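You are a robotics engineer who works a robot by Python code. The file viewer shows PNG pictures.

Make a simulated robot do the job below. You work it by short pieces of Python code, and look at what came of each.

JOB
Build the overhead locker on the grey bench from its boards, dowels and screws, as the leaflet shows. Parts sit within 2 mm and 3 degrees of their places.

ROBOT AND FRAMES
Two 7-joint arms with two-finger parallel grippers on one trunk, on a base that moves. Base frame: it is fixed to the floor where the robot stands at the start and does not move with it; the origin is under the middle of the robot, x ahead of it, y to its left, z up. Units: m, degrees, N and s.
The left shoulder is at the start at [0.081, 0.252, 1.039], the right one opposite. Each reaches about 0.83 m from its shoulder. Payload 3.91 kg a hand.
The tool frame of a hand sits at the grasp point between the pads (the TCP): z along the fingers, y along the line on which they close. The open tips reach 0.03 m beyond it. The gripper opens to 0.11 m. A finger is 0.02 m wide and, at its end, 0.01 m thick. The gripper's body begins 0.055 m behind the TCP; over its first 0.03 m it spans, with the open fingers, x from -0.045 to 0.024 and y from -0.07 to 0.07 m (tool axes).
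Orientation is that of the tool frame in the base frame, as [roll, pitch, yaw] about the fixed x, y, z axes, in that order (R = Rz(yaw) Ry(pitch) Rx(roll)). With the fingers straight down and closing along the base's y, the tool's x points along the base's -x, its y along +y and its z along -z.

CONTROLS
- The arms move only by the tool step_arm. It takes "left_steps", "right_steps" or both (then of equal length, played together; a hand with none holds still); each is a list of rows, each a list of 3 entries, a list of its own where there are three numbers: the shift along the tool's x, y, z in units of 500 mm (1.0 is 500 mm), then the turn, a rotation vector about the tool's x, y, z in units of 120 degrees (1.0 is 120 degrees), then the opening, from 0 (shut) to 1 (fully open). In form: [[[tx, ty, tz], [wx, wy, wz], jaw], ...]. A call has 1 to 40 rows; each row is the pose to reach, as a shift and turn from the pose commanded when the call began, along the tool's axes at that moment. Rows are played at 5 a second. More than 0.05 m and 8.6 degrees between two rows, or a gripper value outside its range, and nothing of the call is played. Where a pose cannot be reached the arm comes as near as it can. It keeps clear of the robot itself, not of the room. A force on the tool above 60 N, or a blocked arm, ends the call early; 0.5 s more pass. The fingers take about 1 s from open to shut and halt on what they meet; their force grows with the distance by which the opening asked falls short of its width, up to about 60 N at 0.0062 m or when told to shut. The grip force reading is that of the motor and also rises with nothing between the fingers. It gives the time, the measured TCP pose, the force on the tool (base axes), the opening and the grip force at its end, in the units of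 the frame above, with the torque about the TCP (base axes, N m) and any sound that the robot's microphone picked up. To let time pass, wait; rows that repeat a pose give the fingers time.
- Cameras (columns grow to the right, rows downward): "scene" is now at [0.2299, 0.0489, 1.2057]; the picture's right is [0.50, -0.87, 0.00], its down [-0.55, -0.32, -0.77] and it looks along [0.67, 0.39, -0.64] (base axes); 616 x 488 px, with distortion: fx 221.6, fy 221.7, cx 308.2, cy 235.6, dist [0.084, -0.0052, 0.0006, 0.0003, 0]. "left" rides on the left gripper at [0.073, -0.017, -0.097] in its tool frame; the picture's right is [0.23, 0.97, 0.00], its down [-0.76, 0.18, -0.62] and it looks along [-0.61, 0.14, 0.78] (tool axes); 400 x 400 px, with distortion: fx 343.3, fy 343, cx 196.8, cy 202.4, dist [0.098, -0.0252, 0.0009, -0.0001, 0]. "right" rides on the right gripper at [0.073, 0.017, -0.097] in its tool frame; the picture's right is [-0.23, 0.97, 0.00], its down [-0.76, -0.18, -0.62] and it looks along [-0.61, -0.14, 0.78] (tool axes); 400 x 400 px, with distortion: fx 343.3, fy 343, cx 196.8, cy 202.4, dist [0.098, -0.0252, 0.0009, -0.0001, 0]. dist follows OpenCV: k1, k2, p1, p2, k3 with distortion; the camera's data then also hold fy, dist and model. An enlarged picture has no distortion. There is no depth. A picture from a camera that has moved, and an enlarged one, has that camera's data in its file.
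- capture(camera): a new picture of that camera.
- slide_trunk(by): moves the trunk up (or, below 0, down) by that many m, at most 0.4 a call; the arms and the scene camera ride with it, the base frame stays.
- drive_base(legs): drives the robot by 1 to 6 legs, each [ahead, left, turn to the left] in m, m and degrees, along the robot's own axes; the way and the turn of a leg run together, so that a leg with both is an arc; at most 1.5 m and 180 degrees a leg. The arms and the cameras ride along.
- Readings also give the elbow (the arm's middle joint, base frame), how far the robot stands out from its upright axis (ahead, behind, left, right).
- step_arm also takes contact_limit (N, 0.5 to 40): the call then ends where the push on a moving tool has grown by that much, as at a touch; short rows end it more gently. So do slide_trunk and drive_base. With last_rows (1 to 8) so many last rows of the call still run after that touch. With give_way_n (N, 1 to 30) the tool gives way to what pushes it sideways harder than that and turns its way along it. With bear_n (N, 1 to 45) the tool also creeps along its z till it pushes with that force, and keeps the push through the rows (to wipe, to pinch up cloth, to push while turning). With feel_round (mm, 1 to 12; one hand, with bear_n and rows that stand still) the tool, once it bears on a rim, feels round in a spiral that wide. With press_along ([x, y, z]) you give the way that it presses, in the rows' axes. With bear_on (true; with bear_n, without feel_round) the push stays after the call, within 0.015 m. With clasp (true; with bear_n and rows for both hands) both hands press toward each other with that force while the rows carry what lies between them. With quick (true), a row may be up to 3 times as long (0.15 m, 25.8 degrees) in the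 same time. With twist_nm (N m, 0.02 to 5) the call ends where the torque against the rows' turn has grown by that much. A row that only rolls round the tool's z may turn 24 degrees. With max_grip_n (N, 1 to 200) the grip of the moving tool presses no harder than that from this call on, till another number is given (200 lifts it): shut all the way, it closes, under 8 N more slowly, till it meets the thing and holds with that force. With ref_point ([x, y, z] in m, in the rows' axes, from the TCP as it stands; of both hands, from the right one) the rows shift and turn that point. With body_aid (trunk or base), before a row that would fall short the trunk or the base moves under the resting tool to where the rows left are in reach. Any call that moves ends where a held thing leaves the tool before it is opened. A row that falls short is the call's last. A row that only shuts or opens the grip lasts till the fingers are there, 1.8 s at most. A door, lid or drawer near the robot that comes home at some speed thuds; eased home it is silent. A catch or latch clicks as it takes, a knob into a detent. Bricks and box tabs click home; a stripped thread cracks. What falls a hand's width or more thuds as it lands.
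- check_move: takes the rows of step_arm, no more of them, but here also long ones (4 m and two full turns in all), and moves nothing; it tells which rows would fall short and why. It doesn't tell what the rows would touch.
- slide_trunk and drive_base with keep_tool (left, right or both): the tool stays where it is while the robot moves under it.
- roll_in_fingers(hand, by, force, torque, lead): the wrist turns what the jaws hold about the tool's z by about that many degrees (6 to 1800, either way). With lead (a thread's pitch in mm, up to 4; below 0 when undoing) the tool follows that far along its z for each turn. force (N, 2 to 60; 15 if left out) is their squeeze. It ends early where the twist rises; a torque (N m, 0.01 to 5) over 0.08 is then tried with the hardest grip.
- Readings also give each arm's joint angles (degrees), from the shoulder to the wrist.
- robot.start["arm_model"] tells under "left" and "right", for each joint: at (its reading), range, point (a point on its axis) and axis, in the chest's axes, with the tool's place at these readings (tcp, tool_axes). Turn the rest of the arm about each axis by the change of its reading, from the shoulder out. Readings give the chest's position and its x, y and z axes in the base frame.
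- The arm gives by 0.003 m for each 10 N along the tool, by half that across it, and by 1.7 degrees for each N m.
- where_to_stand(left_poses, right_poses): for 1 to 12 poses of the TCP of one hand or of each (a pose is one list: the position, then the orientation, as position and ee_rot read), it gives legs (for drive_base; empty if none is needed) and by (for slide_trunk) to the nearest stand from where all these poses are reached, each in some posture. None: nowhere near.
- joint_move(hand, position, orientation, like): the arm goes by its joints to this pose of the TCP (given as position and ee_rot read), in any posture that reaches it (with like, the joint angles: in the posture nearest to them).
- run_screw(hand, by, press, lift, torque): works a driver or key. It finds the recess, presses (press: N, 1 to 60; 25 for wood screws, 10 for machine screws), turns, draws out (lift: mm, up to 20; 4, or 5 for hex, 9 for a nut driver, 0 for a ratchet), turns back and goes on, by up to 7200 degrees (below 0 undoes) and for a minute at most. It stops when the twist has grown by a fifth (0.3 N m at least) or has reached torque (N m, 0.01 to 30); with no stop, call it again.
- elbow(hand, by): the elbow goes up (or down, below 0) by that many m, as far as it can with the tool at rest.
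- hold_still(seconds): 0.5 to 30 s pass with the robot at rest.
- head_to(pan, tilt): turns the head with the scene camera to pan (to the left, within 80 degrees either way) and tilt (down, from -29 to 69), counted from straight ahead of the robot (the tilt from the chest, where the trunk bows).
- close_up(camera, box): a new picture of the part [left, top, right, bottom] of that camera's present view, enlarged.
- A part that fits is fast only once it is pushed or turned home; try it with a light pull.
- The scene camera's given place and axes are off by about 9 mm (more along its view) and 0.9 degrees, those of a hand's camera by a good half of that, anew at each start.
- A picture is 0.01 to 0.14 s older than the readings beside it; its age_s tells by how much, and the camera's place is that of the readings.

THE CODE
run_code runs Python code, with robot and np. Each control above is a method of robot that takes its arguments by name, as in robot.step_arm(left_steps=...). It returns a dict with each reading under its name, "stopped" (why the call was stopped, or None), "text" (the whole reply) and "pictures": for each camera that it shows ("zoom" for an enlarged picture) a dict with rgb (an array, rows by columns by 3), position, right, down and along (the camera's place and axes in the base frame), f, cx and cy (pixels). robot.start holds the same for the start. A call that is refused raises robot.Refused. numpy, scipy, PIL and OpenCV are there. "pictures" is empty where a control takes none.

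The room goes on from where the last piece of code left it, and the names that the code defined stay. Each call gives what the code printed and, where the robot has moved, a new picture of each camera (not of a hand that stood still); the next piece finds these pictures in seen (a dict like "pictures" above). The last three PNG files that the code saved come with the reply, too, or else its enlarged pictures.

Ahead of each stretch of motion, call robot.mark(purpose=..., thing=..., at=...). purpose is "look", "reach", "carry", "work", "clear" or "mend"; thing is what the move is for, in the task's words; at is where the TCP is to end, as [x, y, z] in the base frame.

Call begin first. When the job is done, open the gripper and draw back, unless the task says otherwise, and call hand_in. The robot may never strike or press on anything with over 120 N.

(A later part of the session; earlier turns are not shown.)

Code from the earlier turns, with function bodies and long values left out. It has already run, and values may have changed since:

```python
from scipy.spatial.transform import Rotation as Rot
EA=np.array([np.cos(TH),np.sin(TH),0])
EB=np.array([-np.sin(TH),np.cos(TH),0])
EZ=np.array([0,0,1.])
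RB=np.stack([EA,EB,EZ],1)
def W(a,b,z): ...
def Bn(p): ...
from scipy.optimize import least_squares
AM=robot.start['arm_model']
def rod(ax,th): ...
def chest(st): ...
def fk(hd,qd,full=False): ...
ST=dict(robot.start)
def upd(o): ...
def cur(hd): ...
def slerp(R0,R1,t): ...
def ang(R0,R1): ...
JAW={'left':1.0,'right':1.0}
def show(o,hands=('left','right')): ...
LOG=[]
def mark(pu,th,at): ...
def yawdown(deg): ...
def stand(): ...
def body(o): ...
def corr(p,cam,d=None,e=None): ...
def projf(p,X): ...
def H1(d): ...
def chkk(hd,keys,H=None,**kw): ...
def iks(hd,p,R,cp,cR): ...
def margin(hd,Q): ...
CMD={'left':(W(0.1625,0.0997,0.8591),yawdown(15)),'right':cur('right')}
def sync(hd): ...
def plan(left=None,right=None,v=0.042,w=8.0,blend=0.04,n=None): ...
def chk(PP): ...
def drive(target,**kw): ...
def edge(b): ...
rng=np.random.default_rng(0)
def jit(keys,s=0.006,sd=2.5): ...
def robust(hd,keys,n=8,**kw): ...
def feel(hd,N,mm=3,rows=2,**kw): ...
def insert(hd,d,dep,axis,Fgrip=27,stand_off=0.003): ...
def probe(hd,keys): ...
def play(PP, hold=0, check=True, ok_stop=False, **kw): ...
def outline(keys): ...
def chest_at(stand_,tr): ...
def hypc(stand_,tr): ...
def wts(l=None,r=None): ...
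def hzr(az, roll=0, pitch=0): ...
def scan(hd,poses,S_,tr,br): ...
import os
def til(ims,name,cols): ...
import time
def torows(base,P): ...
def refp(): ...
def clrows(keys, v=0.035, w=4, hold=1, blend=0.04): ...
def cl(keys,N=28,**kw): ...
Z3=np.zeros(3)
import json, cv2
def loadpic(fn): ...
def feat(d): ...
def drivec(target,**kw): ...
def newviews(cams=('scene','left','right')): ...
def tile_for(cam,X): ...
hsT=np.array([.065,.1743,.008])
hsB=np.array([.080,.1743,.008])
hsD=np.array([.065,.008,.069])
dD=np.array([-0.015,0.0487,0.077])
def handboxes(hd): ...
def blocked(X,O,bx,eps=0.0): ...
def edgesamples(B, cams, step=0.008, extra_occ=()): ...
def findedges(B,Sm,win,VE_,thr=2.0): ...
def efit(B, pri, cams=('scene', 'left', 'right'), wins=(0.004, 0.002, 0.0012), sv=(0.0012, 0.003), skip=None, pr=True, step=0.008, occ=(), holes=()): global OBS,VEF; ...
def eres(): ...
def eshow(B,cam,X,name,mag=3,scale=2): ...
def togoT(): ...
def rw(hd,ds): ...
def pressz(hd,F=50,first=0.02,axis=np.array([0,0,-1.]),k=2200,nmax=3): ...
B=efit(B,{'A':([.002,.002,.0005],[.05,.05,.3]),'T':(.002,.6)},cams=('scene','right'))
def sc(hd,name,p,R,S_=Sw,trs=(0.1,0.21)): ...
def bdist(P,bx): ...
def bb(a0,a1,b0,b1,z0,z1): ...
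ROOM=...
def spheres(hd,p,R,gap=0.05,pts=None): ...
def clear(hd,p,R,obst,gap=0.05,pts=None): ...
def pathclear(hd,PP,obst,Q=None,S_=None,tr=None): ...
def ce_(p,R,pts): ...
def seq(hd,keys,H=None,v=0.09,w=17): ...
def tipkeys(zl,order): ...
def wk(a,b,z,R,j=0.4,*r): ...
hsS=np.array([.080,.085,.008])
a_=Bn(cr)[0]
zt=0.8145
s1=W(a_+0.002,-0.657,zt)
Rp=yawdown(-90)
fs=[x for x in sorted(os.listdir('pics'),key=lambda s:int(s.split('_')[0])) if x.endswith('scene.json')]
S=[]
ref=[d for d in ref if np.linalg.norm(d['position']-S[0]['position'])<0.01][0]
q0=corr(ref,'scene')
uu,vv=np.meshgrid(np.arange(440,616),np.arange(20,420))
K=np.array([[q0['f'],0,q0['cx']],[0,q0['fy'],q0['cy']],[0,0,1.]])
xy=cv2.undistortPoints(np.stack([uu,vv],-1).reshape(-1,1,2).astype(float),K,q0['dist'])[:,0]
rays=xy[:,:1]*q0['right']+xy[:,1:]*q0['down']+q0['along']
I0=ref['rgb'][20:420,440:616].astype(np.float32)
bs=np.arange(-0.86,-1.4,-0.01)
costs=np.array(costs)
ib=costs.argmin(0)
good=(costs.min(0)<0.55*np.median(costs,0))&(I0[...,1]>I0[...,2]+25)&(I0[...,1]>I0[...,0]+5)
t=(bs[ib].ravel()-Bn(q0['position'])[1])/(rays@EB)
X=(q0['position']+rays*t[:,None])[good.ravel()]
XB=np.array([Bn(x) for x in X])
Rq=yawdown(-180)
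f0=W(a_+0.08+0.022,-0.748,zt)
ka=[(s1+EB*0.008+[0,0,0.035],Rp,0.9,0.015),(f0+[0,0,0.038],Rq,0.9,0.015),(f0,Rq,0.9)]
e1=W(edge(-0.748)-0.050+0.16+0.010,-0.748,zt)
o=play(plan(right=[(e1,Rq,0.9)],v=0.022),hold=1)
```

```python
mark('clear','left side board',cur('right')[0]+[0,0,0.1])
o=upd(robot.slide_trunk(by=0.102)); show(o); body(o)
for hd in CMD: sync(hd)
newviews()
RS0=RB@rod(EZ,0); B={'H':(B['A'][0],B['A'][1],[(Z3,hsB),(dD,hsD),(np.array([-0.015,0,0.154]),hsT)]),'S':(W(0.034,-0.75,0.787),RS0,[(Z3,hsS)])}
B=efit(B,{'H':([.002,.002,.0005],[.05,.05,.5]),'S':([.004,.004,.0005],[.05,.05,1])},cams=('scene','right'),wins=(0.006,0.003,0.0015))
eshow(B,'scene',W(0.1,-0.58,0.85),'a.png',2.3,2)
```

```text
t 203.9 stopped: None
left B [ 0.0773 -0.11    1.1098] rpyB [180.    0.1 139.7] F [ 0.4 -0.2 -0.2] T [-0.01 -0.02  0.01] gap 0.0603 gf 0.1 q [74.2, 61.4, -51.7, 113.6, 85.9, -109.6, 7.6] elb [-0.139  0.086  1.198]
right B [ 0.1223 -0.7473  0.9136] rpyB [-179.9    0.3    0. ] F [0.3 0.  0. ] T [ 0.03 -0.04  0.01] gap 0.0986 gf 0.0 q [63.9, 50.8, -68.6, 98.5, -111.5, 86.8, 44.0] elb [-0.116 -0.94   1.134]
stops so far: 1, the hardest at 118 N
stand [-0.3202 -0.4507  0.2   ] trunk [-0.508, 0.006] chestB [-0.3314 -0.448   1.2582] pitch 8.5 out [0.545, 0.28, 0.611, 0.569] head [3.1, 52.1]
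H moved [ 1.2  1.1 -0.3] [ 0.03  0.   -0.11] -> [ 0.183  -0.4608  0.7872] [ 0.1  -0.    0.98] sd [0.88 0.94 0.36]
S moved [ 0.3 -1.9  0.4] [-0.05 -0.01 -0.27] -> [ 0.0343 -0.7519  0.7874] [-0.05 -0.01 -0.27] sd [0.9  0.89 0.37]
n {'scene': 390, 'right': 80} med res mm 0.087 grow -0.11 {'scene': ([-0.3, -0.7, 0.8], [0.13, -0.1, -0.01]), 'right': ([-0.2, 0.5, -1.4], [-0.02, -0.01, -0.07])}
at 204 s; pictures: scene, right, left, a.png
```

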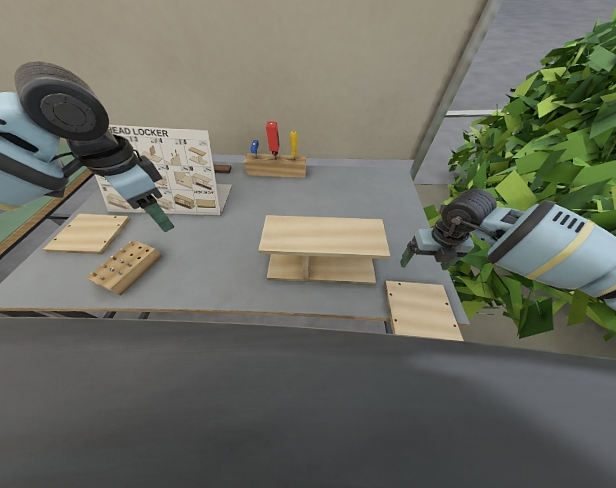

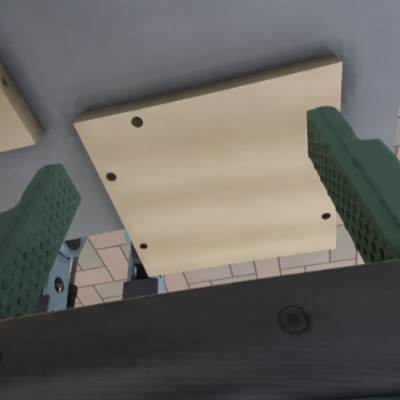

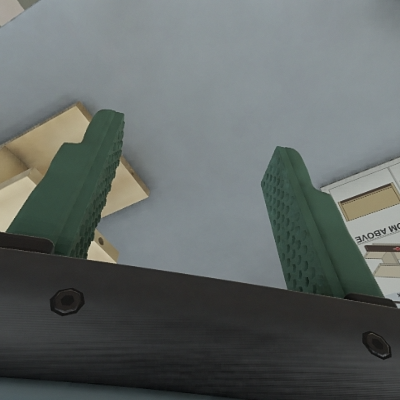

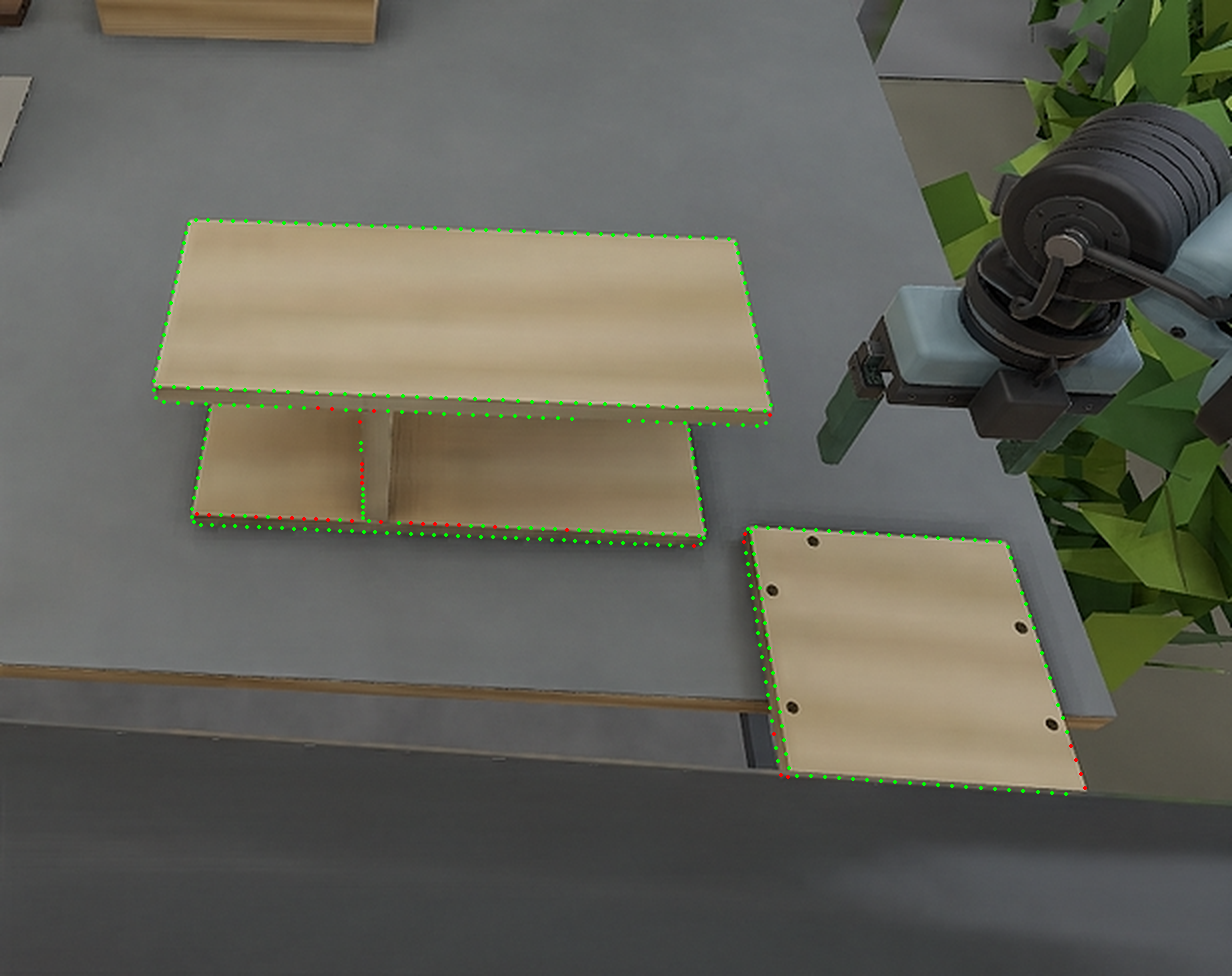

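```python
def chest_at(stand_,tr):
    T=[-0.3,0,0.1,0.15,0.208]; x=np.interp(tr,T,[0.11,0.0635,0.045,0.026,-0.011]); z=np.interp(tr,T,[0.76,1.0503,1.1473,1.2,1.258]); pt=np.interp(tr,T,[54,33.6,26.7,20.5,8.5])
    Rs=RB@rod(EZ,np.radians(stand_[2])); return W(stand_[0],stand_[1],0)+Rs@np.array([x,0,z]), Rs@rod([0,1,0],np.radians(pt))
Sw=stand(); TR=0.208
cA,RA_,_=B['H']; yH=np.degrees(np.arctan2(RA_[:,0]@EB,RA_[:,0]@EA)); RA_=RB@rod(EZ,np.radians(yH)); cA[2]=0.787
Hbox=(cA+RA_@[0,0,0.077],RA_,np.array([.08,.1745,.085]))
gH=cA+RA_@[-0.08+0.046,0.0487,0.073]; RH=hzr(yH); preH=gH-RA_[:,0]*0.095
print(Bn(gH),Bn(preH))
obs={'H':Hbox,'r':(B['S'][0],B['S'][1],hsS),'bench':ROOM['bench'],'hedge':ROOM['hedge']}
mids={'swing':[wk(0.0,-0.77,1.04,hzr(45,0,70)),wk(-0.10,-0.73,0.96,hzr(60,0,25)),wk(-0.135,-0.58,0.88,hzr(30,0,-8))],
 'swing2':[wk(0.0,-0.76,1.04,hzr(30,0,70)),wk(-0.10,-0.72,0.95,hzr(45,0,25)),wk(-0.135,-0.58,0.88,hzr(25,0,0))],
 'swing3':[wk(-0.03,-0.76,1.02,hzr(35,0,55)),wk(-0.13,-0.66,0.90,hzr(35,0,10))],
 'swing4':[wk(-0.03,-0.76,1.0,hzr(45,0,50)),wk(-0.13,-0.62,0.88,hzr(30,0,0))],
 'swing5':[wk(-0.06,-0.75,0.98,hzr(35,0,40))]}
for nm,mid in mids.items():
    ka=mid+[(preH,RH,0.4),(gH,RH,0.4)]
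    print(nm,chkk('right',ka),robust('right',ka),pathclear('right',plan(right=ka[:-1])['right'],obs))
```

```text
[ 0.1482 -0.4127  0.86  ] [ 0.0532 -0.4143  0.86  ]
swing right hand would fall short: row 19 (row 19: the arm would meet the robot's body; short by 0.022 m and 7.0 degrees; another posture of the arm reaches the last pose) [near key 2] 0 {'H': (np.float64(0.017), 22), 'r': (np.float64(0.039), 7), 'bench': (np.float64(0.044), 22)}
swing2 right hand would fall short: rows 16..22 of 22 (row 16: the arm would meet the robot's body; short by 0.024 m and 7.0 degrees; another posture of the arm reaches the last pose) [near key 2] 0 {'H': (np.float64(0.017), 18), 'r': (np.float64(0.038), 6), 'bench': (np.float64(0.044), 19)}
swing3 right hand would fall short: rows 14..20 of 20 (row 14: the arm would meet the robot's body; short by 0.02 m and 5.0 degrees; another posture of the arm reaches the last pose) [near key 1] 0 {'H': (np.float64(0.017), 18), 'r': (np.float64(0.043), 7), 'bench': (np.float64(0.044), 18)}
swing4 right hand would fall short: row 17 (row 17: the arm would meet the robot's body; short by 0.029 m and 7.0 degrees; another posture of the arm reaches the last pose) [near key 1] 0 {'H': (np.float64(0.015), 10), 'r': (np.float64(0.037), 8), 'bench': (np.float64(0.044), 19)}
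swing5 right hand would fall short: rows 12..19 of 19 (row 12: the arm would meet the robot's body; short by 0.019 m and 4.0 degrees; another posture of the arm reaches the last pose) [near key 0] 0 {'H': (np.float64(0.009), 10), 'r': (np.float64(0.041), 8), 'bench': (np.float64(0.044), 16)}
at 204 s; pictures: scene
```

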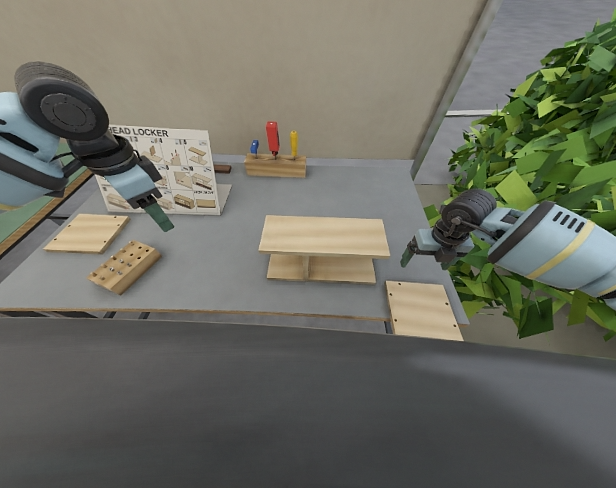

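```python
def okc(hd,keys,**kw): return 'every row' in chk(plan(**{hd:keys},**kw))
def search(hd,make,x0,sd,obs,minc,n=120,tail=None,tmax=100,**kw):
    res=[]; t0=time.time(); x0=np.array(x0,float); tried=0
    for i in range(n*10):
        if time.time()-t0>tmax or tried>=n: break
        x=x0+rng.normal(0,1,len(x0))*sd; keys=make(x); P=plan(**{hd:keys},**kw)[hd]
        c=pathclear(hd,P,obs)
        if any(v[0]<minc.get(k,0.015) for k,v in c.items()): continue
        tried+=1
        if okc(hd,keys+(tail or []),**kw): res.append((len(P),x))
    print('tried',tried,'ok',len(res),'s',round(time.time()-t0)); return res
def mk(x): return [wk(x[0],x[1],x[2],hzr(x[3],x[4],x[5])),wk(x[6],x[7],x[8],hzr(x[9],x[10],x[11])),(preH,RH,0.4)]
res=search('right',mk,[-0.04,-0.76,1.02,50,0,40,-0.11,-0.62,0.90,35,0,-8],np.array([.03,.03,.04,18,20,18,.025,.04,.03,14,20,12]),obs,{'H':0.012,'r':0.025,'bench':0.025},tail=[(gH,RH,0.4)],tmax=50)
for n,x in sorted(res,key=lambda r:r[0])[:12]: print(n,x.round(2).tolist())
```

```text
tried 52 ok 9 s 51
24 [-0.03, -0.77, 1.05, 18.21, -2.0, 55.5, -0.1, -0.63, 0.91, 59.59, -22.59, -4.86]
24 [-0.07, -0.77, 1.01, 96.53, 31.19, 43.53, -0.09, -0.64, 0.89, 41.98, -2.23, 11.21]
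24 [-0.02, -0.77, 1.05, 67.7, 39.66, 32.58, -0.09, -0.58, 0.91, 57.72, 8.86, -6.28]
25 [-0.06, -0.78, 1.06, 74.58, 4.84, 19.21, -0.11, -0.53, 0.91, 32.26, -16.38, -1.64]
26 [-0.06, -0.73, 1.06, 85.75, 42.02, 26.99, -0.13, -0.66, 0.9, 33.24, -4.33, -21.78]
28 [-0.1, -0.75, 1.05, 81.26, -3.22, 57.2, -0.12, -0.65, 0.92, 31.48, 13.17, -4.49]
28 [-0.05, -0.76, 1.12, 76.97, -8.1, 16.69, -0.15, -0.58, 0.94, 64.07, -5.25, -3.33]
29 [-0.04, -0.75, 1.0, 61.73, -12.5, 50.16, -0.12, -0.65, 0.91, 57.88, 17.12, -13.39]
33 [-0.05, -0.76, 1.04, 108.63, -1.75, 29.7, -0.12, -0.59, 0.95, 20.76, -7.05, -10.63]
at 204 s; pictures: scene
```

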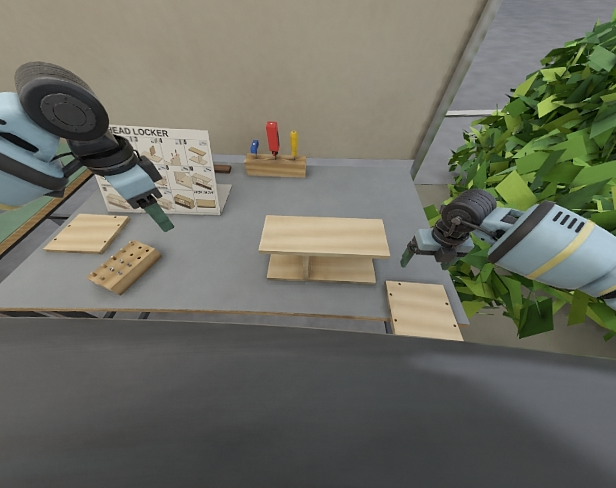

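```python
def follow(hd,q0,poses,w=None,qrest=None,kr=0.0,lim=True,sub=2):
    # poses in chest axes ; returns joint path
    q=np.array(q0,float); Rg=AM[hd]['Rg']; w=np.ones(7) if w is None else w; out=[]; errs=[]
    for p,R in poses:
        for it in range(sub+2):
            p1,R1,pts,axs=fk(hd,q,True); J=np.vstack([np.cross(axs,p1-pts).T,axs.T*0.25])
            e=np.concatenate([p-p1,0.25*Rot.from_matrix(R@R1.T).as_rotvec()]); e=e/max(1,sub-it)
            ww=w.copy()
            for _ in range(3):
                Jw=J/ww; dq=np.degrees((Jw.T@np.linalg.solve(Jw@Jw.T+1e-5*np.eye(6),e))/ww); bad=((q+dq<Rg[:,0])|(q+dq>Rg[:,1]))&(ww<100)
                if not(lim and bad.any()): break
                ww[bad]=1e3
            if kr and it==0:
                n=np.linalg.svd(J)[2][-1]; dq=dq+kr*n*(n@(qrest-q))
            q=np.clip(q+dq,Rg[:,0],Rg[:,1])
        out.append(q.copy()); errs.append(np.linalg.norm(e))
    return np.array(out),np.array(errs)
pairs=[]
for hd in('left','right'):
    Lq=[(x['time'],np.array(x[hd+'_joint angles'])) for x in LOG if hd+'_joint angles' in x]
    for (t0_,a),(t1_,b) in zip(Lq,Lq[1:]):
        if np.abs(a-b).max()>15 and t1_-t0_<8 and np.sign(a[5])==np.sign(b[5]) and ang(fk(hd,a)[1],fk(hd,b)[1])<150: pairs.append((hd,a,b,t1_))
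print(len(pairs))
def pred(hd,a,b,**kw):
    A_,B_=fk(hd,a),fk(hd,b); P=[(A_[0]+(B_[0]-A_[0])*t,slerp(A_[1],B_[1],t)) for t in np.linspace(0,1,9)[1:]]
    return follow(hd,a,P,**kw)[0][-1]
for hd,a,b,t in pairs[-25:]: print(hd,t,(b-a).round(),(pred(hd,a,b)-b).round())
```

```text
25
left 17.6 [ -1. -80.   3. -27.  -0.   6.  53.] [-1.  0.  2.  0. -2.  1. -0.]
left 28.6 [ -2.  86.   1.  32.  -0.  -5. -54.] [ 7. -0. -7. -0.  0. -1.  0.]
left 33.8 [  1. -83.  -2. -16.  -2.   6.  68.] [-4.  0.  4.  0. -4.  4. -1.]
left 42.3 [ -2.  41.   1.  -4.   2.  -6. -59.] [ 2. -0. -4. -0.  2. -2.  0.]
left 45.1 [ -2.  20.  -6.  44. -14.  -0.  25.] [-0.  0.  0. -0. -0.  0. -0.]
left 77.5 [ 8.  0.  0.  1.  8. -1. 92.] [ -8.  -2.  10.  -0. -10.  -9.  -2.]
left 99.0 [-20.  77.   2.  -6.  -5.  17.  10.] [ 3.  0. -3.  0.  0.  1.  0.]
left 105.1 [ 22. -80.  -2. -20.   2. -19.  59.] [-2. -0.  3. -0. -3. -2. -0.]
left 124.2 [-25.  86.   4.  25.   0.  21. -60.] [ 6.  0. -6. -0.  1.  1.  0.]
left 129.4 [ 26. -82.  -7.  -8.   4. -19.  74.] [-6. -1.  7. -0. -6. -6. -0.]
left 143.6 [  -9.   18.   -2.  -39.   -5.   13. -150.] [ 2.  0. -4.  0.  3.  2.  0.]
left 165.6 [  8.  27.  12.  70.   8. -23.  42.] [ 5.  1. -6.  0.  2.  4. -0.]
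left 176.0 [  4. -21.  -2. -13.   1.   2.   9.] [-1. -0.  2. -0. -1. -1. -0.]
left 181.7 [-4. 55. 10. 25.  7. -2. 20.] [ 2.  0. -2. -0.  0.  1. -0.]
right 99.0 [ -2.  29.   3.  12.   1.   1. -18.] [ 1.  0. -1. -0.  0. -0.  0.]
right 143.6 [ -9. -28.  -6. -42. -10. -16. -13.] [ 0.  0. -0. -0.  0. -0.  0.]
right 147.5 [  4.  -1.  -8.  75.   4.   8. -19.] [-2. -0.  2.  0. -1.  2. -0.]
right 160.9 [  -3.   13.    2.  -72.    1.  -15. -174.] [ 2. -0. -6. -0.  5. -2.  0.]
right 165.6 [11. 29.  7. 72. 10. 20. 43.] [ 1.  0. -2. -0.  1. -1. -0.]
right 181.7 [  6. -18.   2. -21.   2.   5.  -2.] [ 0.  0. -1. -0.  0. -0. -0.]
right 185.9 [-16. -30. -12. -30. -16. -20.   2.] [-0. -0.  0.  0. -0.  0. -0.]
right 189.5 [ -1.  33.   1.  21.   1.  -2. -12.] [ 0.  0. -1. -0.  0. -0.  0.]
right 193.0 [  0.  -6.   6. -34.   3.   0.  62.] [-0. -0.  1.  0. -1.  0. -0.]
right 194.2 [-2.  8. -0. 15. -1.  0.  8.] [ 0.  0. -0. -0.  0. -0.  0.]
right 202.1 [-7. 21. -0. 42. -6. -0. 21.] [ 1.  0. -2. -0.  0. -1.  0.]
at 204 s; pictures: none, as the robot has not moved
```

```python
def simq(hd,P,q0=None,ch=None):
    cp,cR=ch or chest(ST); q0=ST[hd+'_joint angles'] if q0 is None else q0
    Q,E=follow(hd,q0,[(cR.T@(x[0]-cp),cR.T@x[1]) for x in P]); pts=[cp+fk(hd,q,True)[2]@cR.T for q in Q]; return Q,E,pts
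def report(hd,keys,obst,q0=None,ch=None,every=3,start=None,held=None,**kw):
    if start is not None: old=CMD[hd],JAW[hd]; CMD[hd]=start[:2]; JAW[hd]=start[2]
    P=plan(**{hd:keys},**kw)[hd]
    if start is not None: CMD[hd],JAW[hd]=old
    Q,E,pts=simq(hd,P,q0,ch); best={}
    for i,(x,pt) in enumerate(zip(P,pts)):
        c=clear(hd,x[0],x[1],obst,max(0.016,x[2]*0.11),pt)
        if held is not None:
            X=x[0]+held@x[1].T; c.update({'held-'+k:bdist(X,bx).min() for k,bx in obst.items()})
        for k,v in c.items():
            if v<best.get(k,(9,))[0]: best[k]=(round(float(v),3),i)
    if every:
        for i in list(range(0,len(P)-1,every))+[len(P)-1]: print('  ',i,Q[i].round().astype(int).tolist(),'elb',Bn(pts[i][3]).round(2).tolist(),'tcp',Bn(P[i][0]).round(2).tolist(),'err %.0f'%(E[i]*1e3) if E[i]>0.001 else '')
    print('rows',len(P),'margin',margin(hd,Q).min().round(),'maxstep',np.abs(np.diff(Q,axis=0)).max().round() if len(Q)>1 else 0,'maxerr',(E.max()*1e3).round(1),{k:v for k,v in best.items() if v[0]<0.06}); return Q
rs=sorted(res,key=lambda r:r[0])
for n,x in rs[:4]: Q=report('right',mk(x)+[(gH,RH,0.4)],obs)
print('failing'); Q=report('right',mids['swing4']+[(preH,RH,0.4),(gH,RH,0.4)],obs)
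```

```text
0 [63, 52, -69, 100, -113, 86, 44] elb [-0.12, -0.94, 1.13] tcp [0.12, -0.75, 0.91] 
   3 [55, 61, -70, 115, -129, 68, 45] elb [-0.17, -0.98, 1.14] tcp [0.1, -0.74, 0.9] 
   6 [44, 67, -71, 125, -156, 47, 51] elb [-0.21, -1.0, 1.13] tcp [0.07, -0.71, 0.89] 
   9 [1, 46, -29, 127, -162, 36, 15] elb [-0.32, -0.93, 1.01] tcp [0.05, -0.64, 0.9] 
   12 [0, 40, -37, 123, -163, 13, -2] elb [-0.33, -0.9, 0.99] tcp [0.02, -0.56, 0.91] 
   15 [8, 32, -50, 111, -163, -9, -17] elb [-0.3, -0.86, 0.96] tcp [0.0, -0.47, 0.92] 
   18 [-8, 6, -35, 103, -164, -11, -32] elb [-0.39, -0.72, 0.93] tcp [0.02, -0.44, 0.89] 
   21 [-14, -20, -24, 90, -164, -21, -44] elb [-0.41, -0.58, 0.96] tcp [0.05, -0.42, 0.87] 
   24 [4, -23, -22, 72, -137, -28, -64] elb [-0.31, -0.56, 0.95] tcp [0.14, -0.41, 0.86] 
   25 [6, -23, -21, 71, -136, -29, -64] elb [-0.3, -0.56, 0.95] tcp [0.15, -0.41, 0.86] 
rows 26 margin 0.0 maxstep 25.0 maxerr 0.8 {'H': (-0.078, 25), 'bench': (0.029, 25), 'hedge': (0.033, 0)}
   0 [63, 52, -69, 100, -111, 86, 43] elb [-0.12, -0.94, 1.13] tcp [0.12, -0.75, 0.91] 
   3 [56, 60, -67, 113, -109, 72, 32] elb [-0.16, -0.97, 1.13] tcp [0.07, -0.71, 0.9] 
   6 [48, 66, -68, 121, -104, 55, 11] elb [-0.2, -0.99, 1.14] tcp [0.0, -0.68, 0.9] 
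   9 [40, 69, -70, 125, -93, 42, -18] elb [-0.23, -1.0, 1.14] tcp [-0.06, -0.64, 0.89] 
   12 [31, 62, -70, 123, -112, 21, -16] elb [-0.23, -0.98, 1.09] tcp [-0.04, -0.59, 0.87] 
   15 [8, 42, -47, 115, -151, 14, 0] elb [-0.29, -0.91, 0.99] tcp [0.02, -0.54, 0.86] 
   18 [-7, 9, -29, 105, -162, 5, -21] elb [-0.38, -0.74, 0.93] tcp [0.05, -0.49, 0.85] 
   21 [-14, -20, -21, 92, -164, -15, -43] elb [-0.41, -0.57, 0.96] tcp [0.05, -0.43, 0.86] 
   24 [5, -21, -25, 72, -130, -30, -67] elb [-0.3, -0.57, 0.95] tcp [0.14, -0.41, 0.86] 
   25 [7, -21, -24, 71, -130, -30, -67] elb [-0.29, -0.57, 0.95] tcp [0.15, -0.41, 0.86] 
rows 26 margin 0.0 maxstep 33.0 maxerr 27.8 {'H': (-0.078, 25), 'r': (0.054, 8), 'bench': (0.029, 25), 'hedge': (0.033, 0)}
   0 [63, 52, -68, 100, -111, 86, 44] elb [-0.12, -0.94, 1.13] tcp [0.12, -0.74, 0.91] 
   3 [56, 59, -64, 113, -110, 67, 39] elb [-0.16, -0.97, 1.13] tcp [0.09, -0.7, 0.93] 
   6 [46, 66, -62, 121, -106, 42, 27] elb [-0.2, -0.99, 1.14] tcp [0.06, -0.66, 0.94] 
   9 [37, 63, -63, 124, -108, 18, 12] elb [-0.22, -0.98, 1.11] tcp [0.03, -0.59, 0.95] 
   12 [18, 42, -54, 119, -143, 7, 13] elb [-0.25, -0.91, 1.0] tcp [0.02, -0.49, 0.94] 
   15 [4, 19, -47, 107, -159, -5, -4] elb [-0.31, -0.79, 0.93] tcp [0.02, -0.42, 0.92] 
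   18 [-11, -6, -31, 100, -163, -7, -28] elb [-0.4, -0.65, 0.94] tcp [0.04, -0.42, 0.89] 
   21 [-9, -21, -21, 83, -164, -25, -41] elb [-0.38, -0.57, 0.96] tcp [0.07, -0.41, 0.86] err 25
   24 [6, -22, -23, 71, -132, -30, -66] elb [-0.3, -0.57, 0.95] tcp [0.15, -0.41, 0.86] 
rows 25 margin 0.0 maxstep 31.0 maxerr 25.5 {'H': (-0.078, 24), 'bench': (0.029, 24), 'hedge': (0.033, 0)}
   0 [63, 52, -68, 100, -112, 86, 44] elb [-0.12, -0.94, 1.13] tcp [0.12, -0.75, 0.91] 
   3 [58, 60, -66, 115, -113, 70, 37] elb [-0.16, -0.98, 1.14] tcp [0.09, -0.72, 0.93] 
   6 [51, 69, -64, 125, -114, 48, 24] elb [-0.2, -1.0, 1.16] tcp [0.06, -0.68, 0.95] 
   9 [46, 74, -66, 129, -104, 26, -1] elb [-0.23, -1.01, 1.17] tcp [0.03, -0.65, 0.97] 
   12 [36, 71, -63, 129, -66, 14, -58] elb [-0.24, -1.01, 1.14] tcp [-0.0, -0.6, 0.99] 
   15 [61, 51, -106, 125, -58, -36, -80] elb [-0.13, -0.94, 1.11] tcp [0.02, -0.51, 0.95] 
   18 [47, 27, -101, 107, -64, -63, -87] elb [-0.12, -0.82, 1.01] tcp [0.05, -0.44, 0.91] 
   21 [37, 12, -94, 90, -66, -80, -81] elb [-0.16, -0.74, 0.96] tcp [0.05, -0.42, 0.87] 
   24 [40, 4, -87, 72, -61, -76, -73] elb [-0.13, -0.69, 0.97] tcp [0.14, -0.41, 0.86] 
   25 [41, 3, -87, 71, -61, -75, -72] elb [-0.13, -0.69, 0.97] tcp [0.15, -0.41, 0.86] 
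rows 26 margin 22.0 maxstep 29.0 maxerr 8.5 {'H': (-0.078, 25), 'bench': (0.029, 25), 'hedge': (0.033, 0)}
failing
   0 [63, 51, -69, 100, -112, 86, 44] elb [-0.12, -0.94, 1.13] tcp [0.12, -0.75, 0.91] 
   3 [57, 57, -70, 111, -121, 69, 37] elb [-0.15, -0.96, 1.13] tcp [0.1, -0.72, 0.89] 
   6 [48, 62, -72, 117, -134, 48, 28] elb [-0.19, -0.98, 1.12] tcp [0.07, -0.69, 0.87] 
   9 [32, 60, -67, 119, -163, 29, 35] elb [-0.23, -0.98, 1.09] tcp [0.05, -0.64, 0.86] 
   12 [-6, 30, -27, 117, -164, 18, 0] elb [-0.36, -0.85, 0.96] tcp [0.04, -0.58, 0.87] 
   15 [-13, 3, -25, 105, -163, -6, -23] elb [-0.41, -0.71, 0.94] tcp [0.04, -0.5, 0.87] 
   18 [-8, -22, -24, 82, -143, -28, -61] elb [-0.37, -0.56, 0.96] tcp [0.08, -0.42, 0.86] 
   21 [6, -23, -22, 71, -136, -29, -64] elb [-0.3, -0.56, 0.95] tcp [0.15, -0.41, 0.86] 
rows 22 margin 0.0 maxstep 25.0 maxerr 0.1 {'H': (-0.078, 21), 'r': (0.037, 8), 'bench': (0.029, 21), 'hedge': (0.033, 0)}
at 204 s; pictures: none, as the robot has not moved
```

```python
from scipy.interpolate import CubicSpline
def geo(hd,qa,tgt,qb,cost=None,nv=2,n=16,ch=None,init=None,hor=1.0,mg=20,wc=2.0,nfev=30,ybody=0.215):
    cp,cR=ch or chest(ST); Rg_=AM[hd]['Rg']; s=1 if hd=='left' else -1; ts=np.linspace(0,1,n); kn=np.linspace(0,1,nv+2); qa=np.array(qa,float)
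    def curve(x,t=ts): return CubicSpline(kn,np.vstack([qa,x.reshape(nv+1,7)]),bc_type='natural')(t)
    def res(x):
        Q=curve(x); dQ=np.diff(Q,axis=0); r=[dQ.ravel()*0.01]; Ps=[]; Rs=[]
        for i,q in enumerate(Q):
            p,R,pts,axs=fk(hd,q,True); pw=cp+cR@p; Rw=cR@R; Ps.append(pw); Rs.append(Rw)
            if i:
                J=np.vstack([np.cross(axs,p-pts).T,axs.T*0.25]); d=dQ[i-1]+(dQ[i] if i<n-1 else dQ[i-1]); d=d/2
                r.append((d-J.T@np.linalg.solve(J@J.T+2e-5*np.eye(6),J@d))*0.05*hor)
                r.append([max(0,ybody-s*pts[3,1]-max(0,pts[3,0]-0.15))*20,max(0,q[3]-134)*0.1,max(0,25-q[3])*0.05])
                if cost: r.append(cost(pw,Rw,cp+pts@cR.T,ts[i]))
        r.append(np.maximum(0,mg-np.minimum(Q-Rg_[:,0],Rg_[:,1]-Q))[1:,[0,1,2,4,5,6]].ravel()*0.05)
        r.append(np.diff(Ps,axis=0).ravel()*wc); r.append(np.concatenate([(Rs[i+1]-Rs[i]).ravel() for i in range(n-1)])*0.4)
        r.append((Ps[-1]-tgt[0])*300); r.append(Rot.from_matrix(Rs[-1]@tgt[1].T).as_rotvec()*60)
        return np.concatenate([np.ravel(x) for x in r])
    x0=np.linspace(qa,qb,nv+2)[1:].ravel() if init is None else np.ravel(init)
    sol=least_squares(res,x0,x_scale=20,max_nfev=nfev); Q=curve(sol.x,np.linspace(0,1,13)); Ps=[]
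    for q in Q: p,R=fk(hd,q); Ps.append((cp+cR@p,cR@R))
    return Q,Ps,sol.cost
def gkeys(Ps,tgt,j0,j1,start=None):
    # spread the small model error at both ends over the path
    n=len(Ps)-1; out=[]
    for i in range(1,n+1):
        t=i/n; p,R=Ps[i]; p=p+(tgt[0]-Ps[-1][0])*t+((start[0]-Ps[0][0])*(1-t) if start else 0)
        out.append((p,R if i<n else tgt[1],j0+(j1-j0)*min(1,t*1.5),0.1))
    return out
def qsol(hd,p,R,br,qref,ch=None):
    cp,cR=ch or chest(ST); r=iks(hd,p,R,cp,cR)
    if r is None: return None
    Q,el,w=r; Q=Q[0,br]; s=1 if hd=='left' else -1; m=np.minimum(margin(hd,Q),(s*el[:,1]-0.19)*400)
    return Q[(np.linalg.norm(Q-qref,axis=1)+8*np.maximum(0,20-m)).argmin()]
def mkcost(hd,obst,gap=0.045,m=0.022,held=None,mh=0.02,taper=False):
    def c_(p,R,pts,t):
        P,r=spheres(hd,p,R,gap,pts); out=[]; f=min(1,4*(1-t)+0.3) if taper else 1
        for k,bx in obst.items():
            out.append(max(0,m*f-(bdist(P,bx)-r).min())*60)
            if held is not None: out.append(max(0,mh*f-bdist(p+held@R.T,bx).min())*60)
        return out
    return c_
qa=np.array(ST['right_joint angles']); sols={}
for br in(0,1):
    t0=time.time(); qb=qsol('right',preH,RH,br,qa); Q,Ps,c=geo('right',qa,(preH,RH),qb,mkcost('right',obs,m=0.018)); sols[br]=(Q,Ps)
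    keys=gkeys(Ps,(preH,RH),0.9,0.4,CMD['right']); print(br,'cost',round(c,2),round(time.time()-t0),Q[-1].round())
    report('right',keys,obs); print(chkk('right',keys+[(gH,RH,0.4)]))
```

```text
0 cost 0.28 9 [   5.   -3.  -53.   84. -100.  -52.  -82.]
   0 [63, 51, -68, 99, -111, 86, 43] elb [-0.12, -0.94, 1.13] tcp [0.12, -0.75, 0.91] 
   3 [55, 56, -65, 103, -103, 70, 27] elb [-0.15, -0.96, 1.12] tcp [0.09, -0.71, 0.89] 
   6 [43, 59, -62, 106, -94, 47, 7] elb [-0.19, -0.97, 1.1] tcp [0.07, -0.67, 0.87] 
   9 [29, 53, -60, 108, -91, 21, -10] elb [-0.22, -0.95, 1.06] tcp [0.05, -0.59, 0.85] 
   12 [10, 37, -51, 106, -111, 0, -13] elb [-0.28, -0.88, 0.98] tcp [0.02, -0.51, 0.84] 
   15 [-4, 13, -39, 99, -125, -12, -31] elb [-0.36, -0.76, 0.93] tcp [0.03, -0.46, 0.85] 
   18 [-9, -8, -32, 90, -135, -23, -51] elb [-0.39, -0.64, 0.94] tcp [0.05, -0.43, 0.86] 
   21 [-10, -20, -28, 84, -140, -31, -64] elb [-0.39, -0.57, 0.96] tcp [0.05, -0.41, 0.86] 
rows 22 margin 3.0 maxstep 10.0 maxerr 0.1 {'H': (0.015, 8), 'r': (0.024, 11), 'bench': (0.019, 14), 'hedge': (0.032, 0)}
every row is in reach
1 cost 0.48 9 [  5.  -2. -53.  84.  81.  53.  98.]
   0 [64, 51, -68, 98, -110, 87, 44] elb [-0.12, -0.94, 1.13] tcp [0.12, -0.75, 0.91] 
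   3 [60, 50, -65, 97, -93, 91, 49] elb [-0.12, -0.94, 1.12] tcp [0.07, -0.71, 0.92] 
   6 [56, 49, -62, 95, -74, 94, 54] elb [-0.13, -0.94, 1.11] tcp [0.03, -0.68, 0.93] 
   9 [51, 47, -60, 93, -55, 96, 60] elb [-0.14, -0.93, 1.09] tcp [-0.01, -0.64, 0.96] 
   12 [45, 44, -59, 92, -38, 96, 67] elb [-0.15, -0.91, 1.06] tcp [-0.04, -0.61, 0.99] 
   15 [39, 40, -59, 91, -22, 95, 73] elb [-0.16, -0.89, 1.03] tcp [-0.05, -0.58, 1.01] 
   18 [32, 35, -60, 90, -8, 92, 79] elb [-0.18, -0.87, 1.0] tcp [-0.06, -0.55, 1.02] 
   21 [25, 29, -61, 89, 6, 88, 84] elb [-0.21, -0.84, 0.97] tcp [-0.05, -0.53, 1.02] 
   24 [19, 23, -61, 88, 20, 82, 89] elb [-0.24, -0.81, 0.95] tcp [-0.03, -0.51, 1.01] 
   27 [14, 16, -60, 87, 34, 76, 93] elb [-0.27, -0.77, 0.93] tcp [0.0, -0.49, 0.99] 
   30 [10, 9, -57, 86, 48, 67, 96] elb [-0.29, -0.73, 0.92] tcp [0.03, -0.47, 0.95] 
   33 [6, 2, -54, 85, 63, 58, 98] elb [-0.31, -0.69, 0.92] tcp [0.05, -0.45, 0.9] 
   36 [3, -4, -50, 84, 76, 51, 99] elb [-0.32, -0.66, 0.92] tcp [0.05, -0.42, 0.86] 
   37 [3, -4, -50, 84, 77, 50, 99] elb [-0.33, -0.65, 0.92] tcp [0.05, -0.41, 0.86] 
rows 38 margin 19.0 maxstep 7.0 maxerr 0.0 {'H': (0.017, 37), 'r': (0.015, 21), 'bench': (0.016, 22), 'hedge': (0.031, 0)}
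every row is in reach
at 204 s; pictures: scene
```

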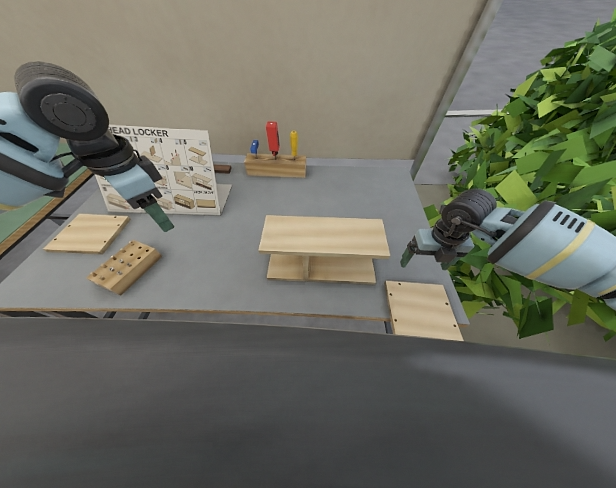

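```python
def boxpts(c,hs,n=(2,2,2)):
    return np.array([[x,y,z] for x in np.linspace(-1,1,n[0]) for y in np.linspace(-1,1,n[1]) for z in np.linspace(-1,1,n[2])])*hs+c
Hloc=boxpts(np.array([0,0,0.077]),np.array([.08,.1745,.085]),(3,5,3))
heldH=(cA+Hloc@RA_.T-gH)@RH
RSt=RB@np.array([[0,0,-1],[1,0,0],[0,-1,0.]]); cSt=W(0.125+0.077,-0.47,0.779+0.1743)
RgS=RSt@RA_.T@RH; gS=cSt+RSt@(RA_.T@(gH-cA)); print(Bn(gS),ang(RgS,hzr(90,-90)))
ROOM['torso']=bb(-0.5,-0.15,-0.62,-0.28,0.85,1.45)
ob2={'r':obs['r'],'bench':ROOM['bench'],'hedge':ROOM['hedge']}
def c2(p,R,pts,t):
    X=p+heldH@R.T; return mkcost('right',ob2,0.016,0.025,heldH,0.02)(p,R,pts,t)+[max(0,0.03-bdist(X,ROOM['torso']).min())*60]
tips_={}
for br0,qs in((0,[15,-3,-53,72,-85,-52,-72]),(1,[15,-3,-53,72,95,52,105])):
    st=(gH+[0,0,0.025],RH); qa=qsol('right',*st,br0,np.array(qs))
    for br in(0,1):
        tg=(gS+[0,0,0.025],RgS); qb=qsol('right',*tg,br,qa); Q,Ps,c=geo('right',qa,tg,qb,c2); tips_[br0,br]=(Q,Ps)
        keys=gkeys(Ps,tg,0,0,st); print(br0,br,'cost',round(c,2),qa.round(),Q[-1].round())
        report('right',keys,dict(ob2,torso=ROOM['torso']),q0=qa,start=st+(0,),held=heldH,every=4)
```

```text
[ 0.129  -0.504   0.9046] 6.011970896258418e-15
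0 0 cost 0.09 [ 33.   3. -73.  77. -69. -67. -81.] [  81.   29. -125.   74. -143.  -57.  -58.]
   0 [33, 3, -74, 77, -70, -67, -81] elb [-0.16, -0.69, 0.96] tcp [0.15, -0.41, 0.89] 
   4 [42, 10, -83, 75, -86, -62, -77] elb [-0.13, -0.73, 0.98] tcp [0.16, -0.41, 0.93] 
   8 [53, 18, -95, 74, -106, -58, -70] elb [-0.09, -0.78, 1.02] tcp [0.16, -0.42, 0.95] 
   12 [67, 26, -109, 74, -126, -57, -63] elb [-0.05, -0.82, 1.08] tcp [0.15, -0.45, 0.95] 
   16 [80, 30, -123, 74, -144, -56, -58] elb [-0.03, -0.84, 1.14] tcp [0.13, -0.5, 0.93] 
   17 [81, 30, -124, 74, -145, -56, -57] elb [-0.03, -0.84, 1.15] tcp [0.13, -0.5, 0.93] 
rows 18 margin 19.0 maxstep 5.0 maxerr 0.0 {'r': (0.043, 12), 'bench': (0.025, 7), 'hedge': (0.05, 17), 'torso': (-0.038, 0), 'held-r': (0.032, 0), 'held-bench': (0.02, 12)}
0 1 cost 31.84 [ 33.   3. -73.  77. -69. -67. -81.] [  71.   34. -105.   74.   16.   52.  134.]
   0 [33, 3, -73, 77, -69, -66, -80] elb [-0.17, -0.69, 0.95] tcp [0.15, -0.42, 0.88] 
   4 [35, 8, -65, 74, -63, -54, -52] elb [-0.15, -0.72, 0.96] tcp [0.21, -0.47, 0.87] 
   8 [36, 12, -56, 72, -56, -40, -27] elb [-0.14, -0.74, 0.97] tcp [0.26, -0.52, 0.86] 
   12 [39, 15, -51, 70, -35, -25, -16] elb [-0.13, -0.76, 0.98] tcp [0.29, -0.54, 0.86] 
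   16 [50, 22, -68, 69, 8, -16, -12] elb [-0.09, -0.8, 1.02] tcp [0.28, -0.52, 0.84] 
   20 [75, 25, -113, 70, 58, 2, -1] elb [-0.03, -0.82, 1.12] tcp [0.23, -0.52, 0.82] 
   24 [90, 17, -146, 70, 63, 28, 44] elb [0.0, -0.78, 1.19] tcp [0.19, -0.52, 0.83] 
   28 [91, 18, -147, 71, 56, 43, 76] elb [0.0, -0.79, 1.19] tcp [0.16, -0.51, 0.86] 
   32 [91, 20, -147, 73, 57, 59, 101] elb [0.0, -0.8, 1.19] tcp [0.14, -0.5, 0.9] 
   35 [91, 21, -146, 74, 58, 67, 112] elb [-0.0, -0.8, 1.19] tcp [0.13, -0.5, 0.93] 
rows 36 margin 0.0 maxstep 15.0 maxerr 0.0 {'r': (0.017, 23), 'bench': (0.007, 21), 'torso': (-0.039, 0), 'held-r': (0.028, 1), 'held-bench': (-0.019, 32)}
1 0 cost 9.47 [ 33.   3. -73.  77. 111.  67.  99.] [ 37.  24. -42.  74. 130. -62.  -8.]
   0 [33, 3, -73, 77, 111, 67, 98] elb [-0.17, -0.69, 0.95] tcp [0.15, -0.41, 0.88] 
   4 [38, 6, -81, 76, 112, 58, 80] elb [-0.14, -0.71, 0.97] tcp [0.15, -0.38, 0.88] 
   8 [45, 9, -89, 79, 115, 42, 65] elb [-0.11, -0.72, 0.99] tcp [0.12, -0.33, 0.87] 
   12 [54, 11, -96, 86, 92, 24, 89] elb [-0.08, -0.74, 1.02] tcp [0.06, -0.28, 0.93] 
   16 [75, 16, -117, 86, 56, 43, 125] elb [-0.02, -0.77, 1.11] tcp [0.05, -0.34, 0.97] 
   20 [81, 27, -125, 76, 40, 55, 122] elb [-0.02, -0.83, 1.15] tcp [0.12, -0.48, 0.93] 
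   22 [82, 29, -126, 74, 38, 57, 121] elb [-0.03, -0.84, 1.15] tcp [0.13, -0.5, 0.93] 
rows 23 margin 21.0 maxstep 15.0 maxerr 0.0 {'bench': (0.027, 7), 'hedge': (0.053, 22), 'torso': (-0.04, 0), 'held-r': (0.033, 0), 'held-bench': (-0.018, 11), 'held-torso': (0.03, 14)}
1 1 cost 0.09 [ 33.   3. -73.  77. 111.  67.  99.] [  81.   29. -125.   74.   37.   57.  122.]
   0 [33, 3, -74, 77, 110, 67, 99] elb [-0.16, -0.69, 0.96] tcp [0.15, -0.41, 0.89] 
   4 [42, 10, -83, 75, 94, 62, 103] elb [-0.13, -0.73, 0.98] tcp [0.16, -0.41, 0.93] 
   8 [53, 18, -95, 74, 74, 58, 110] elb [-0.09, -0.78, 1.02] tcp [0.16, -0.42, 0.95] 
   12 [67, 26, -109, 74, 54, 57, 117] elb [-0.05, -0.82, 1.08] tcp [0.15, -0.45, 0.95] 
   16 [80, 30, -123, 74, 36, 56, 122] elb [-0.03, -0.84, 1.14] tcp [0.13, -0.5, 0.93] 
   17 [81, 30, -124, 74, 35, 56, 123] elb [-0.03, -0.84, 1.15] tcp [0.13, -0.5, 0.93] 
rows 18 margin 23.0 maxstep 5.0 maxerr 0.0 {'r': (0.043, 12), 'bench': (0.025, 7), 'hedge': (0.05, 17), 'torso': (-0.038, 0), 'held-r': (0.032, 0), 'held-bench': (0.02, 12)}
at 204 s; pictures: none, as the robot has not moved
```

```python
cS,RS_,_=B['S']; cS[2]=0.787
Hst=(cSt+RSt@[0,0,0.077],RSt,np.array([.08,.185,.085]))
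ob3={'H':Hst,'r':obs['r'],'bench':ROOM['bench'],'hedge':ROOM['hedge']}
back=(gS-EB*0.10,RgS)
for br,qs in((0,[81,30,-124,74,-145,-56,-57]),(1,[81,30,-124,74,35,56,123])):
    qa=qsol('right',*back,br,np.array(qs))
    for az in(0,25):
      for ro in(-90,90):
        Re=hzr(az,ro); ge=cS+RS_@[-0.065,0,0]; pre=(ge-Re[:,2]*0.065,Re)
        qb=qsol('right',*pre,br,qa); Q,Ps,c=geo('right',qa,pre,qb,mkcost('right',ob3,0.04,0.012),n=12,nv=1,nfev=15)
        # side on top: turned over, rear edge to the right
        Rf=hzr(90+(-az),-ro); Rside=RB@np.array([[0,1,0],[1,0,0],[0,0,-1.]]); Rf=Rside@RS_.T@Re; cF=W(0.125,-0.47,1.128+0.008+0.025); gf=cF+Rside@RS_.T@(ge-cS)
        held=(cS+boxpts(Z3,hsS,(3,3,2))@RS_.T-ge)@Re; st=(ge+[0,0,0.03]-EA*0.01,Re); q1=qsol('right',*st,br,Q[-1]); s=''
        for br2 in(0,1):
            qb=qsol('right',gf,Rf,br2,q1); Q2,Ps2,c_=geo('right',q1,(gf,Rf),qb,mkcost('right',{k:v for k,v in ob3.items() if k!='r'},0.016,0.02,held,0.012),n=12,nv=1,nfev=15); s+=' | ->b%d %.2f %s'%(br2,c_,Q2[-1].round().astype(int).tolist())
        print(br,az,ro,'c %.2f'%c,Q[-1].round().astype(int).tolist(),s)
```

```text
0 0 -90 c 0.77 [15, 52, -94, 96, -86, -90, -134]  | ->b0 29.41 [38, -6, 10, 103, 86, -101, -138] | ->b1 9.90 [70, 50, -68, 103, -21, 41, 5]
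0 0 90 c 0.47 [27, 50, -111, 96, -79, -98, 47]  | ->b0 1.59 [109, 48, -120, 103, -150, -43, -36] | ->b1 16.76 [95, 52, -101, 103, 11, 39, 159]
0 25 -90 c 0.22 [34, 59, -117, 89, -100, -84, -117]  | ->b0 10.04 [28, 17, -10, 121, 78, -57, -123] | ->b1 2.59 [73, 57, -77, 121, -9, 3, -7]
0 25 90 c 0.41 [40, 57, -127, 90, -95, -88, 63]  | ->b0 1.16 [91, 58, -98, 121, -103, -10, -89] | ->b1 18.99 [77, 58, -81, 121, 36, 3, 129]
1 0 -90 c 0.27 [12, 52, -91, 96, 93, 88, 46]  | ->b0 2.77 [43, 29, -24, 103, 116, -63, -145] | ->b1 1.12 [83, 52, -85, 103, -4, 39, -8]
1 0 90 c 0.79 [-34, 11, -2, 96, 14, 37, -95]  | ->b0 1.32 [41, 25, -19, 103, 112, -68, 37] | ->b1 1.11 [45, 34, -30, 103, -58, 58, -149]
1 25 -90 c 0.23 [33, 59, -116, 89, 80, 83, 64]  | ->b0 1.48 [55, 53, -55, 121, 99, -13, -121] | ->b1 1.13 [76, 58, -81, 121, 32, 3, -48]
1 25 90 c 1.05 [-29, 39, -15, 90, 16, 47, -82]  | ->b0 1.29 [30, 25, -16, 121, 81, -49, 59] | ->b1 1.21 [43, 45, -39, 121, -89, 24, -118]
at 204 s; pictures: none, as the robot has not moved
```

```python
qa=np.array(ST['right_joint angles'])
obm=dict(obs); obm['r']=(cS,RS_,hsS+0.012); obm['bench']=bb(-0.017,0.78,-0.9,0.5,0.73,0.79)
Q,Ps,c=geo('right',qa,(preH,RH),sols[1][0][-1],mkcost('right',obm,m=0.016),init=sols[1][0][[4,8,12]],hor=0.7)
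keys=gkeys(Ps,(preH,RH),0.9,0.4,CMD['right']); print(c); report('right',keys,obs,every=6,w=8.3); rb=robust('right',keys+[(gH,RH,0.4)],n=5,w=8.3); print(rb)
assert rb==5
mark('reach','divider',gH)
o=play(plan(right=keys,w=8.3),hold=1)
```

```text
0.4769495779959956
   0 [64, 51, -68, 98, -110, 87, 44] elb [-0.12, -0.94, 1.13] tcp [0.12, -0.75, 0.91] 
   6 [55, 50, -62, 94, -73, 94, 55] elb [-0.13, -0.94, 1.1] tcp [0.02, -0.68, 0.93] 
   12 [44, 44, -59, 92, -36, 96, 68] elb [-0.15, -0.91, 1.06] tcp [-0.04, -0.61, 0.99] 
   18 [31, 34, -60, 91, -6, 90, 80] elb [-0.19, -0.86, 0.99] tcp [-0.05, -0.54, 1.03] 
   24 [18, 21, -60, 90, 23, 79, 90] elb [-0.24, -0.79, 0.94] tcp [-0.02, -0.5, 1.02] 
   30 [8, 7, -56, 87, 52, 64, 97] elb [-0.3, -0.72, 0.92] tcp [0.04, -0.46, 0.95] 
   36 [2, -5, -49, 84, 76, 49, 99] elb [-0.33, -0.65, 0.93] tcp [0.05, -0.41, 0.86] 
rows 37 margin 18.0 maxstep 7.0 maxerr 0.0 {'H': (0.015, 16), 'r': (0.028, 20), 'bench': (0.025, 22), 'hedge': (0.031, 0)}
4
Traceback (most recent call last):
  File "code138", line 6, in <module>
    assert rb==5
           ^^^^^
AssertionError
at 204 s; pictures: scene
```

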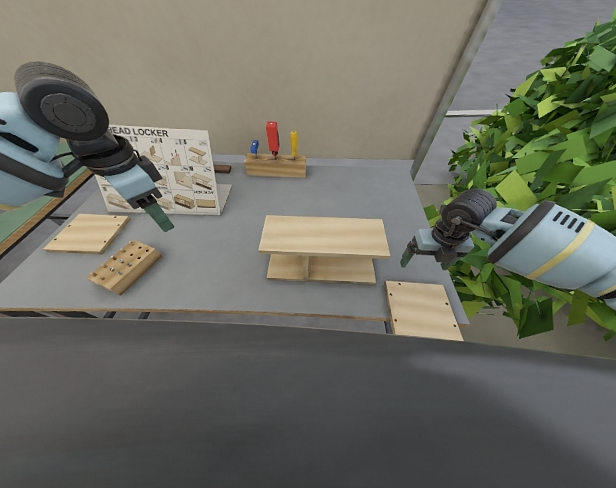

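```python
obm=dict(obs)
Q,Ps,c=geo('right',qa,(preH,RH),Q[-1],mkcost('right',obm,m=0.032,taper=True),init=Q[[4,8,12]],hor=1.0,ybody=0.27)
keys=gkeys(Ps,(preH,RH),0.9,0.4,CMD['right']); print(c); report('right',keys,obs,every=6,w=8.3); rb=robust('right',keys+[(gH,RH,0.4)],n=6,w=8.3); print(rb)
assert rb==6
mark('reach','divider',gH)
o=play(plan(right=keys,w=8.3),hold=1)
```

```text
0.5639776244251743
   0 [64, 51, -68, 99, -110, 87, 44] elb [-0.12, -0.94, 1.13] tcp [0.12, -0.75, 0.91] 
   6 [54, 56, -62, 103, -69, 94, 51] elb [-0.15, -0.96, 1.12] tcp [-0.02, -0.69, 0.95] 
   12 [44, 55, -63, 105, -29, 97, 64] elb [-0.18, -0.96, 1.09] tcp [-0.1, -0.64, 1.03] 
   18 [35, 48, -68, 105, 5, 96, 79] elb [-0.19, -0.93, 1.04] tcp [-0.1, -0.62, 1.08] 
   24 [27, 36, -73, 102, 37, 90, 93] elb [-0.22, -0.87, 0.99] tcp [-0.04, -0.58, 1.06] 
   30 [19, 17, -72, 92, 72, 76, 99] elb [-0.24, -0.77, 0.94] tcp [0.04, -0.49, 0.95] 
   35 [15, 3, -68, 84, 95, 66, 97] elb [-0.26, -0.69, 0.93] tcp [0.05, -0.41, 0.86] 
rows 36 margin 18.0 maxstep 7.0 maxerr 0.0 {'H': (0.017, 35), 'r': (0.039, 23), 'bench': (0.044, 35), 'hedge': (0.031, 0)}
4
Traceback (most recent call last):
  File "code139", line 5, in <module>
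    assert rb==6
           ^^^^^
AssertionError
at 204 s; pictures: scene
```

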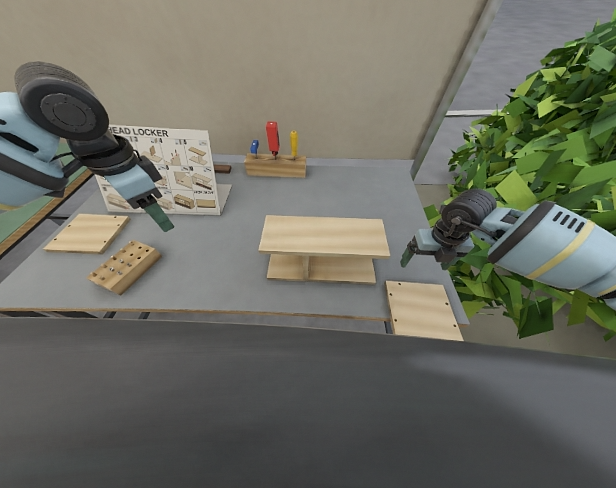

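```python
print(chkk('right',keys,w=8.3))
for i in range(8):
    PP=plan(right=jit(keys+[(gH,RH,0.4)]),w=8.3); print(len(PP['right']),chk(PP))
```

```text
every row is in reach
39 every row is in reach
38 every row is in reach
39 right hand would fall short: row 36 (row 36: the arm would meet the robot's body; short by 0.031 m and 308.0 degrees; another posture of the arm reaches the last pose)
38 every row is in reach
39 right hand would fall short: row 36 (row 36: the arm would meet the robot's body; short by 0.028 m and 319.0 degrees; another posture of the arm reaches the last pose)
39 right hand would fall short: row 37 (row 37: the arm would meet the robot's body; short by 0.037 m and 326.0 degrees; another posture of the arm reaches the last pose)
38 every row is in reach
39 every row is in reach
at 204 s; pictures: scene
```

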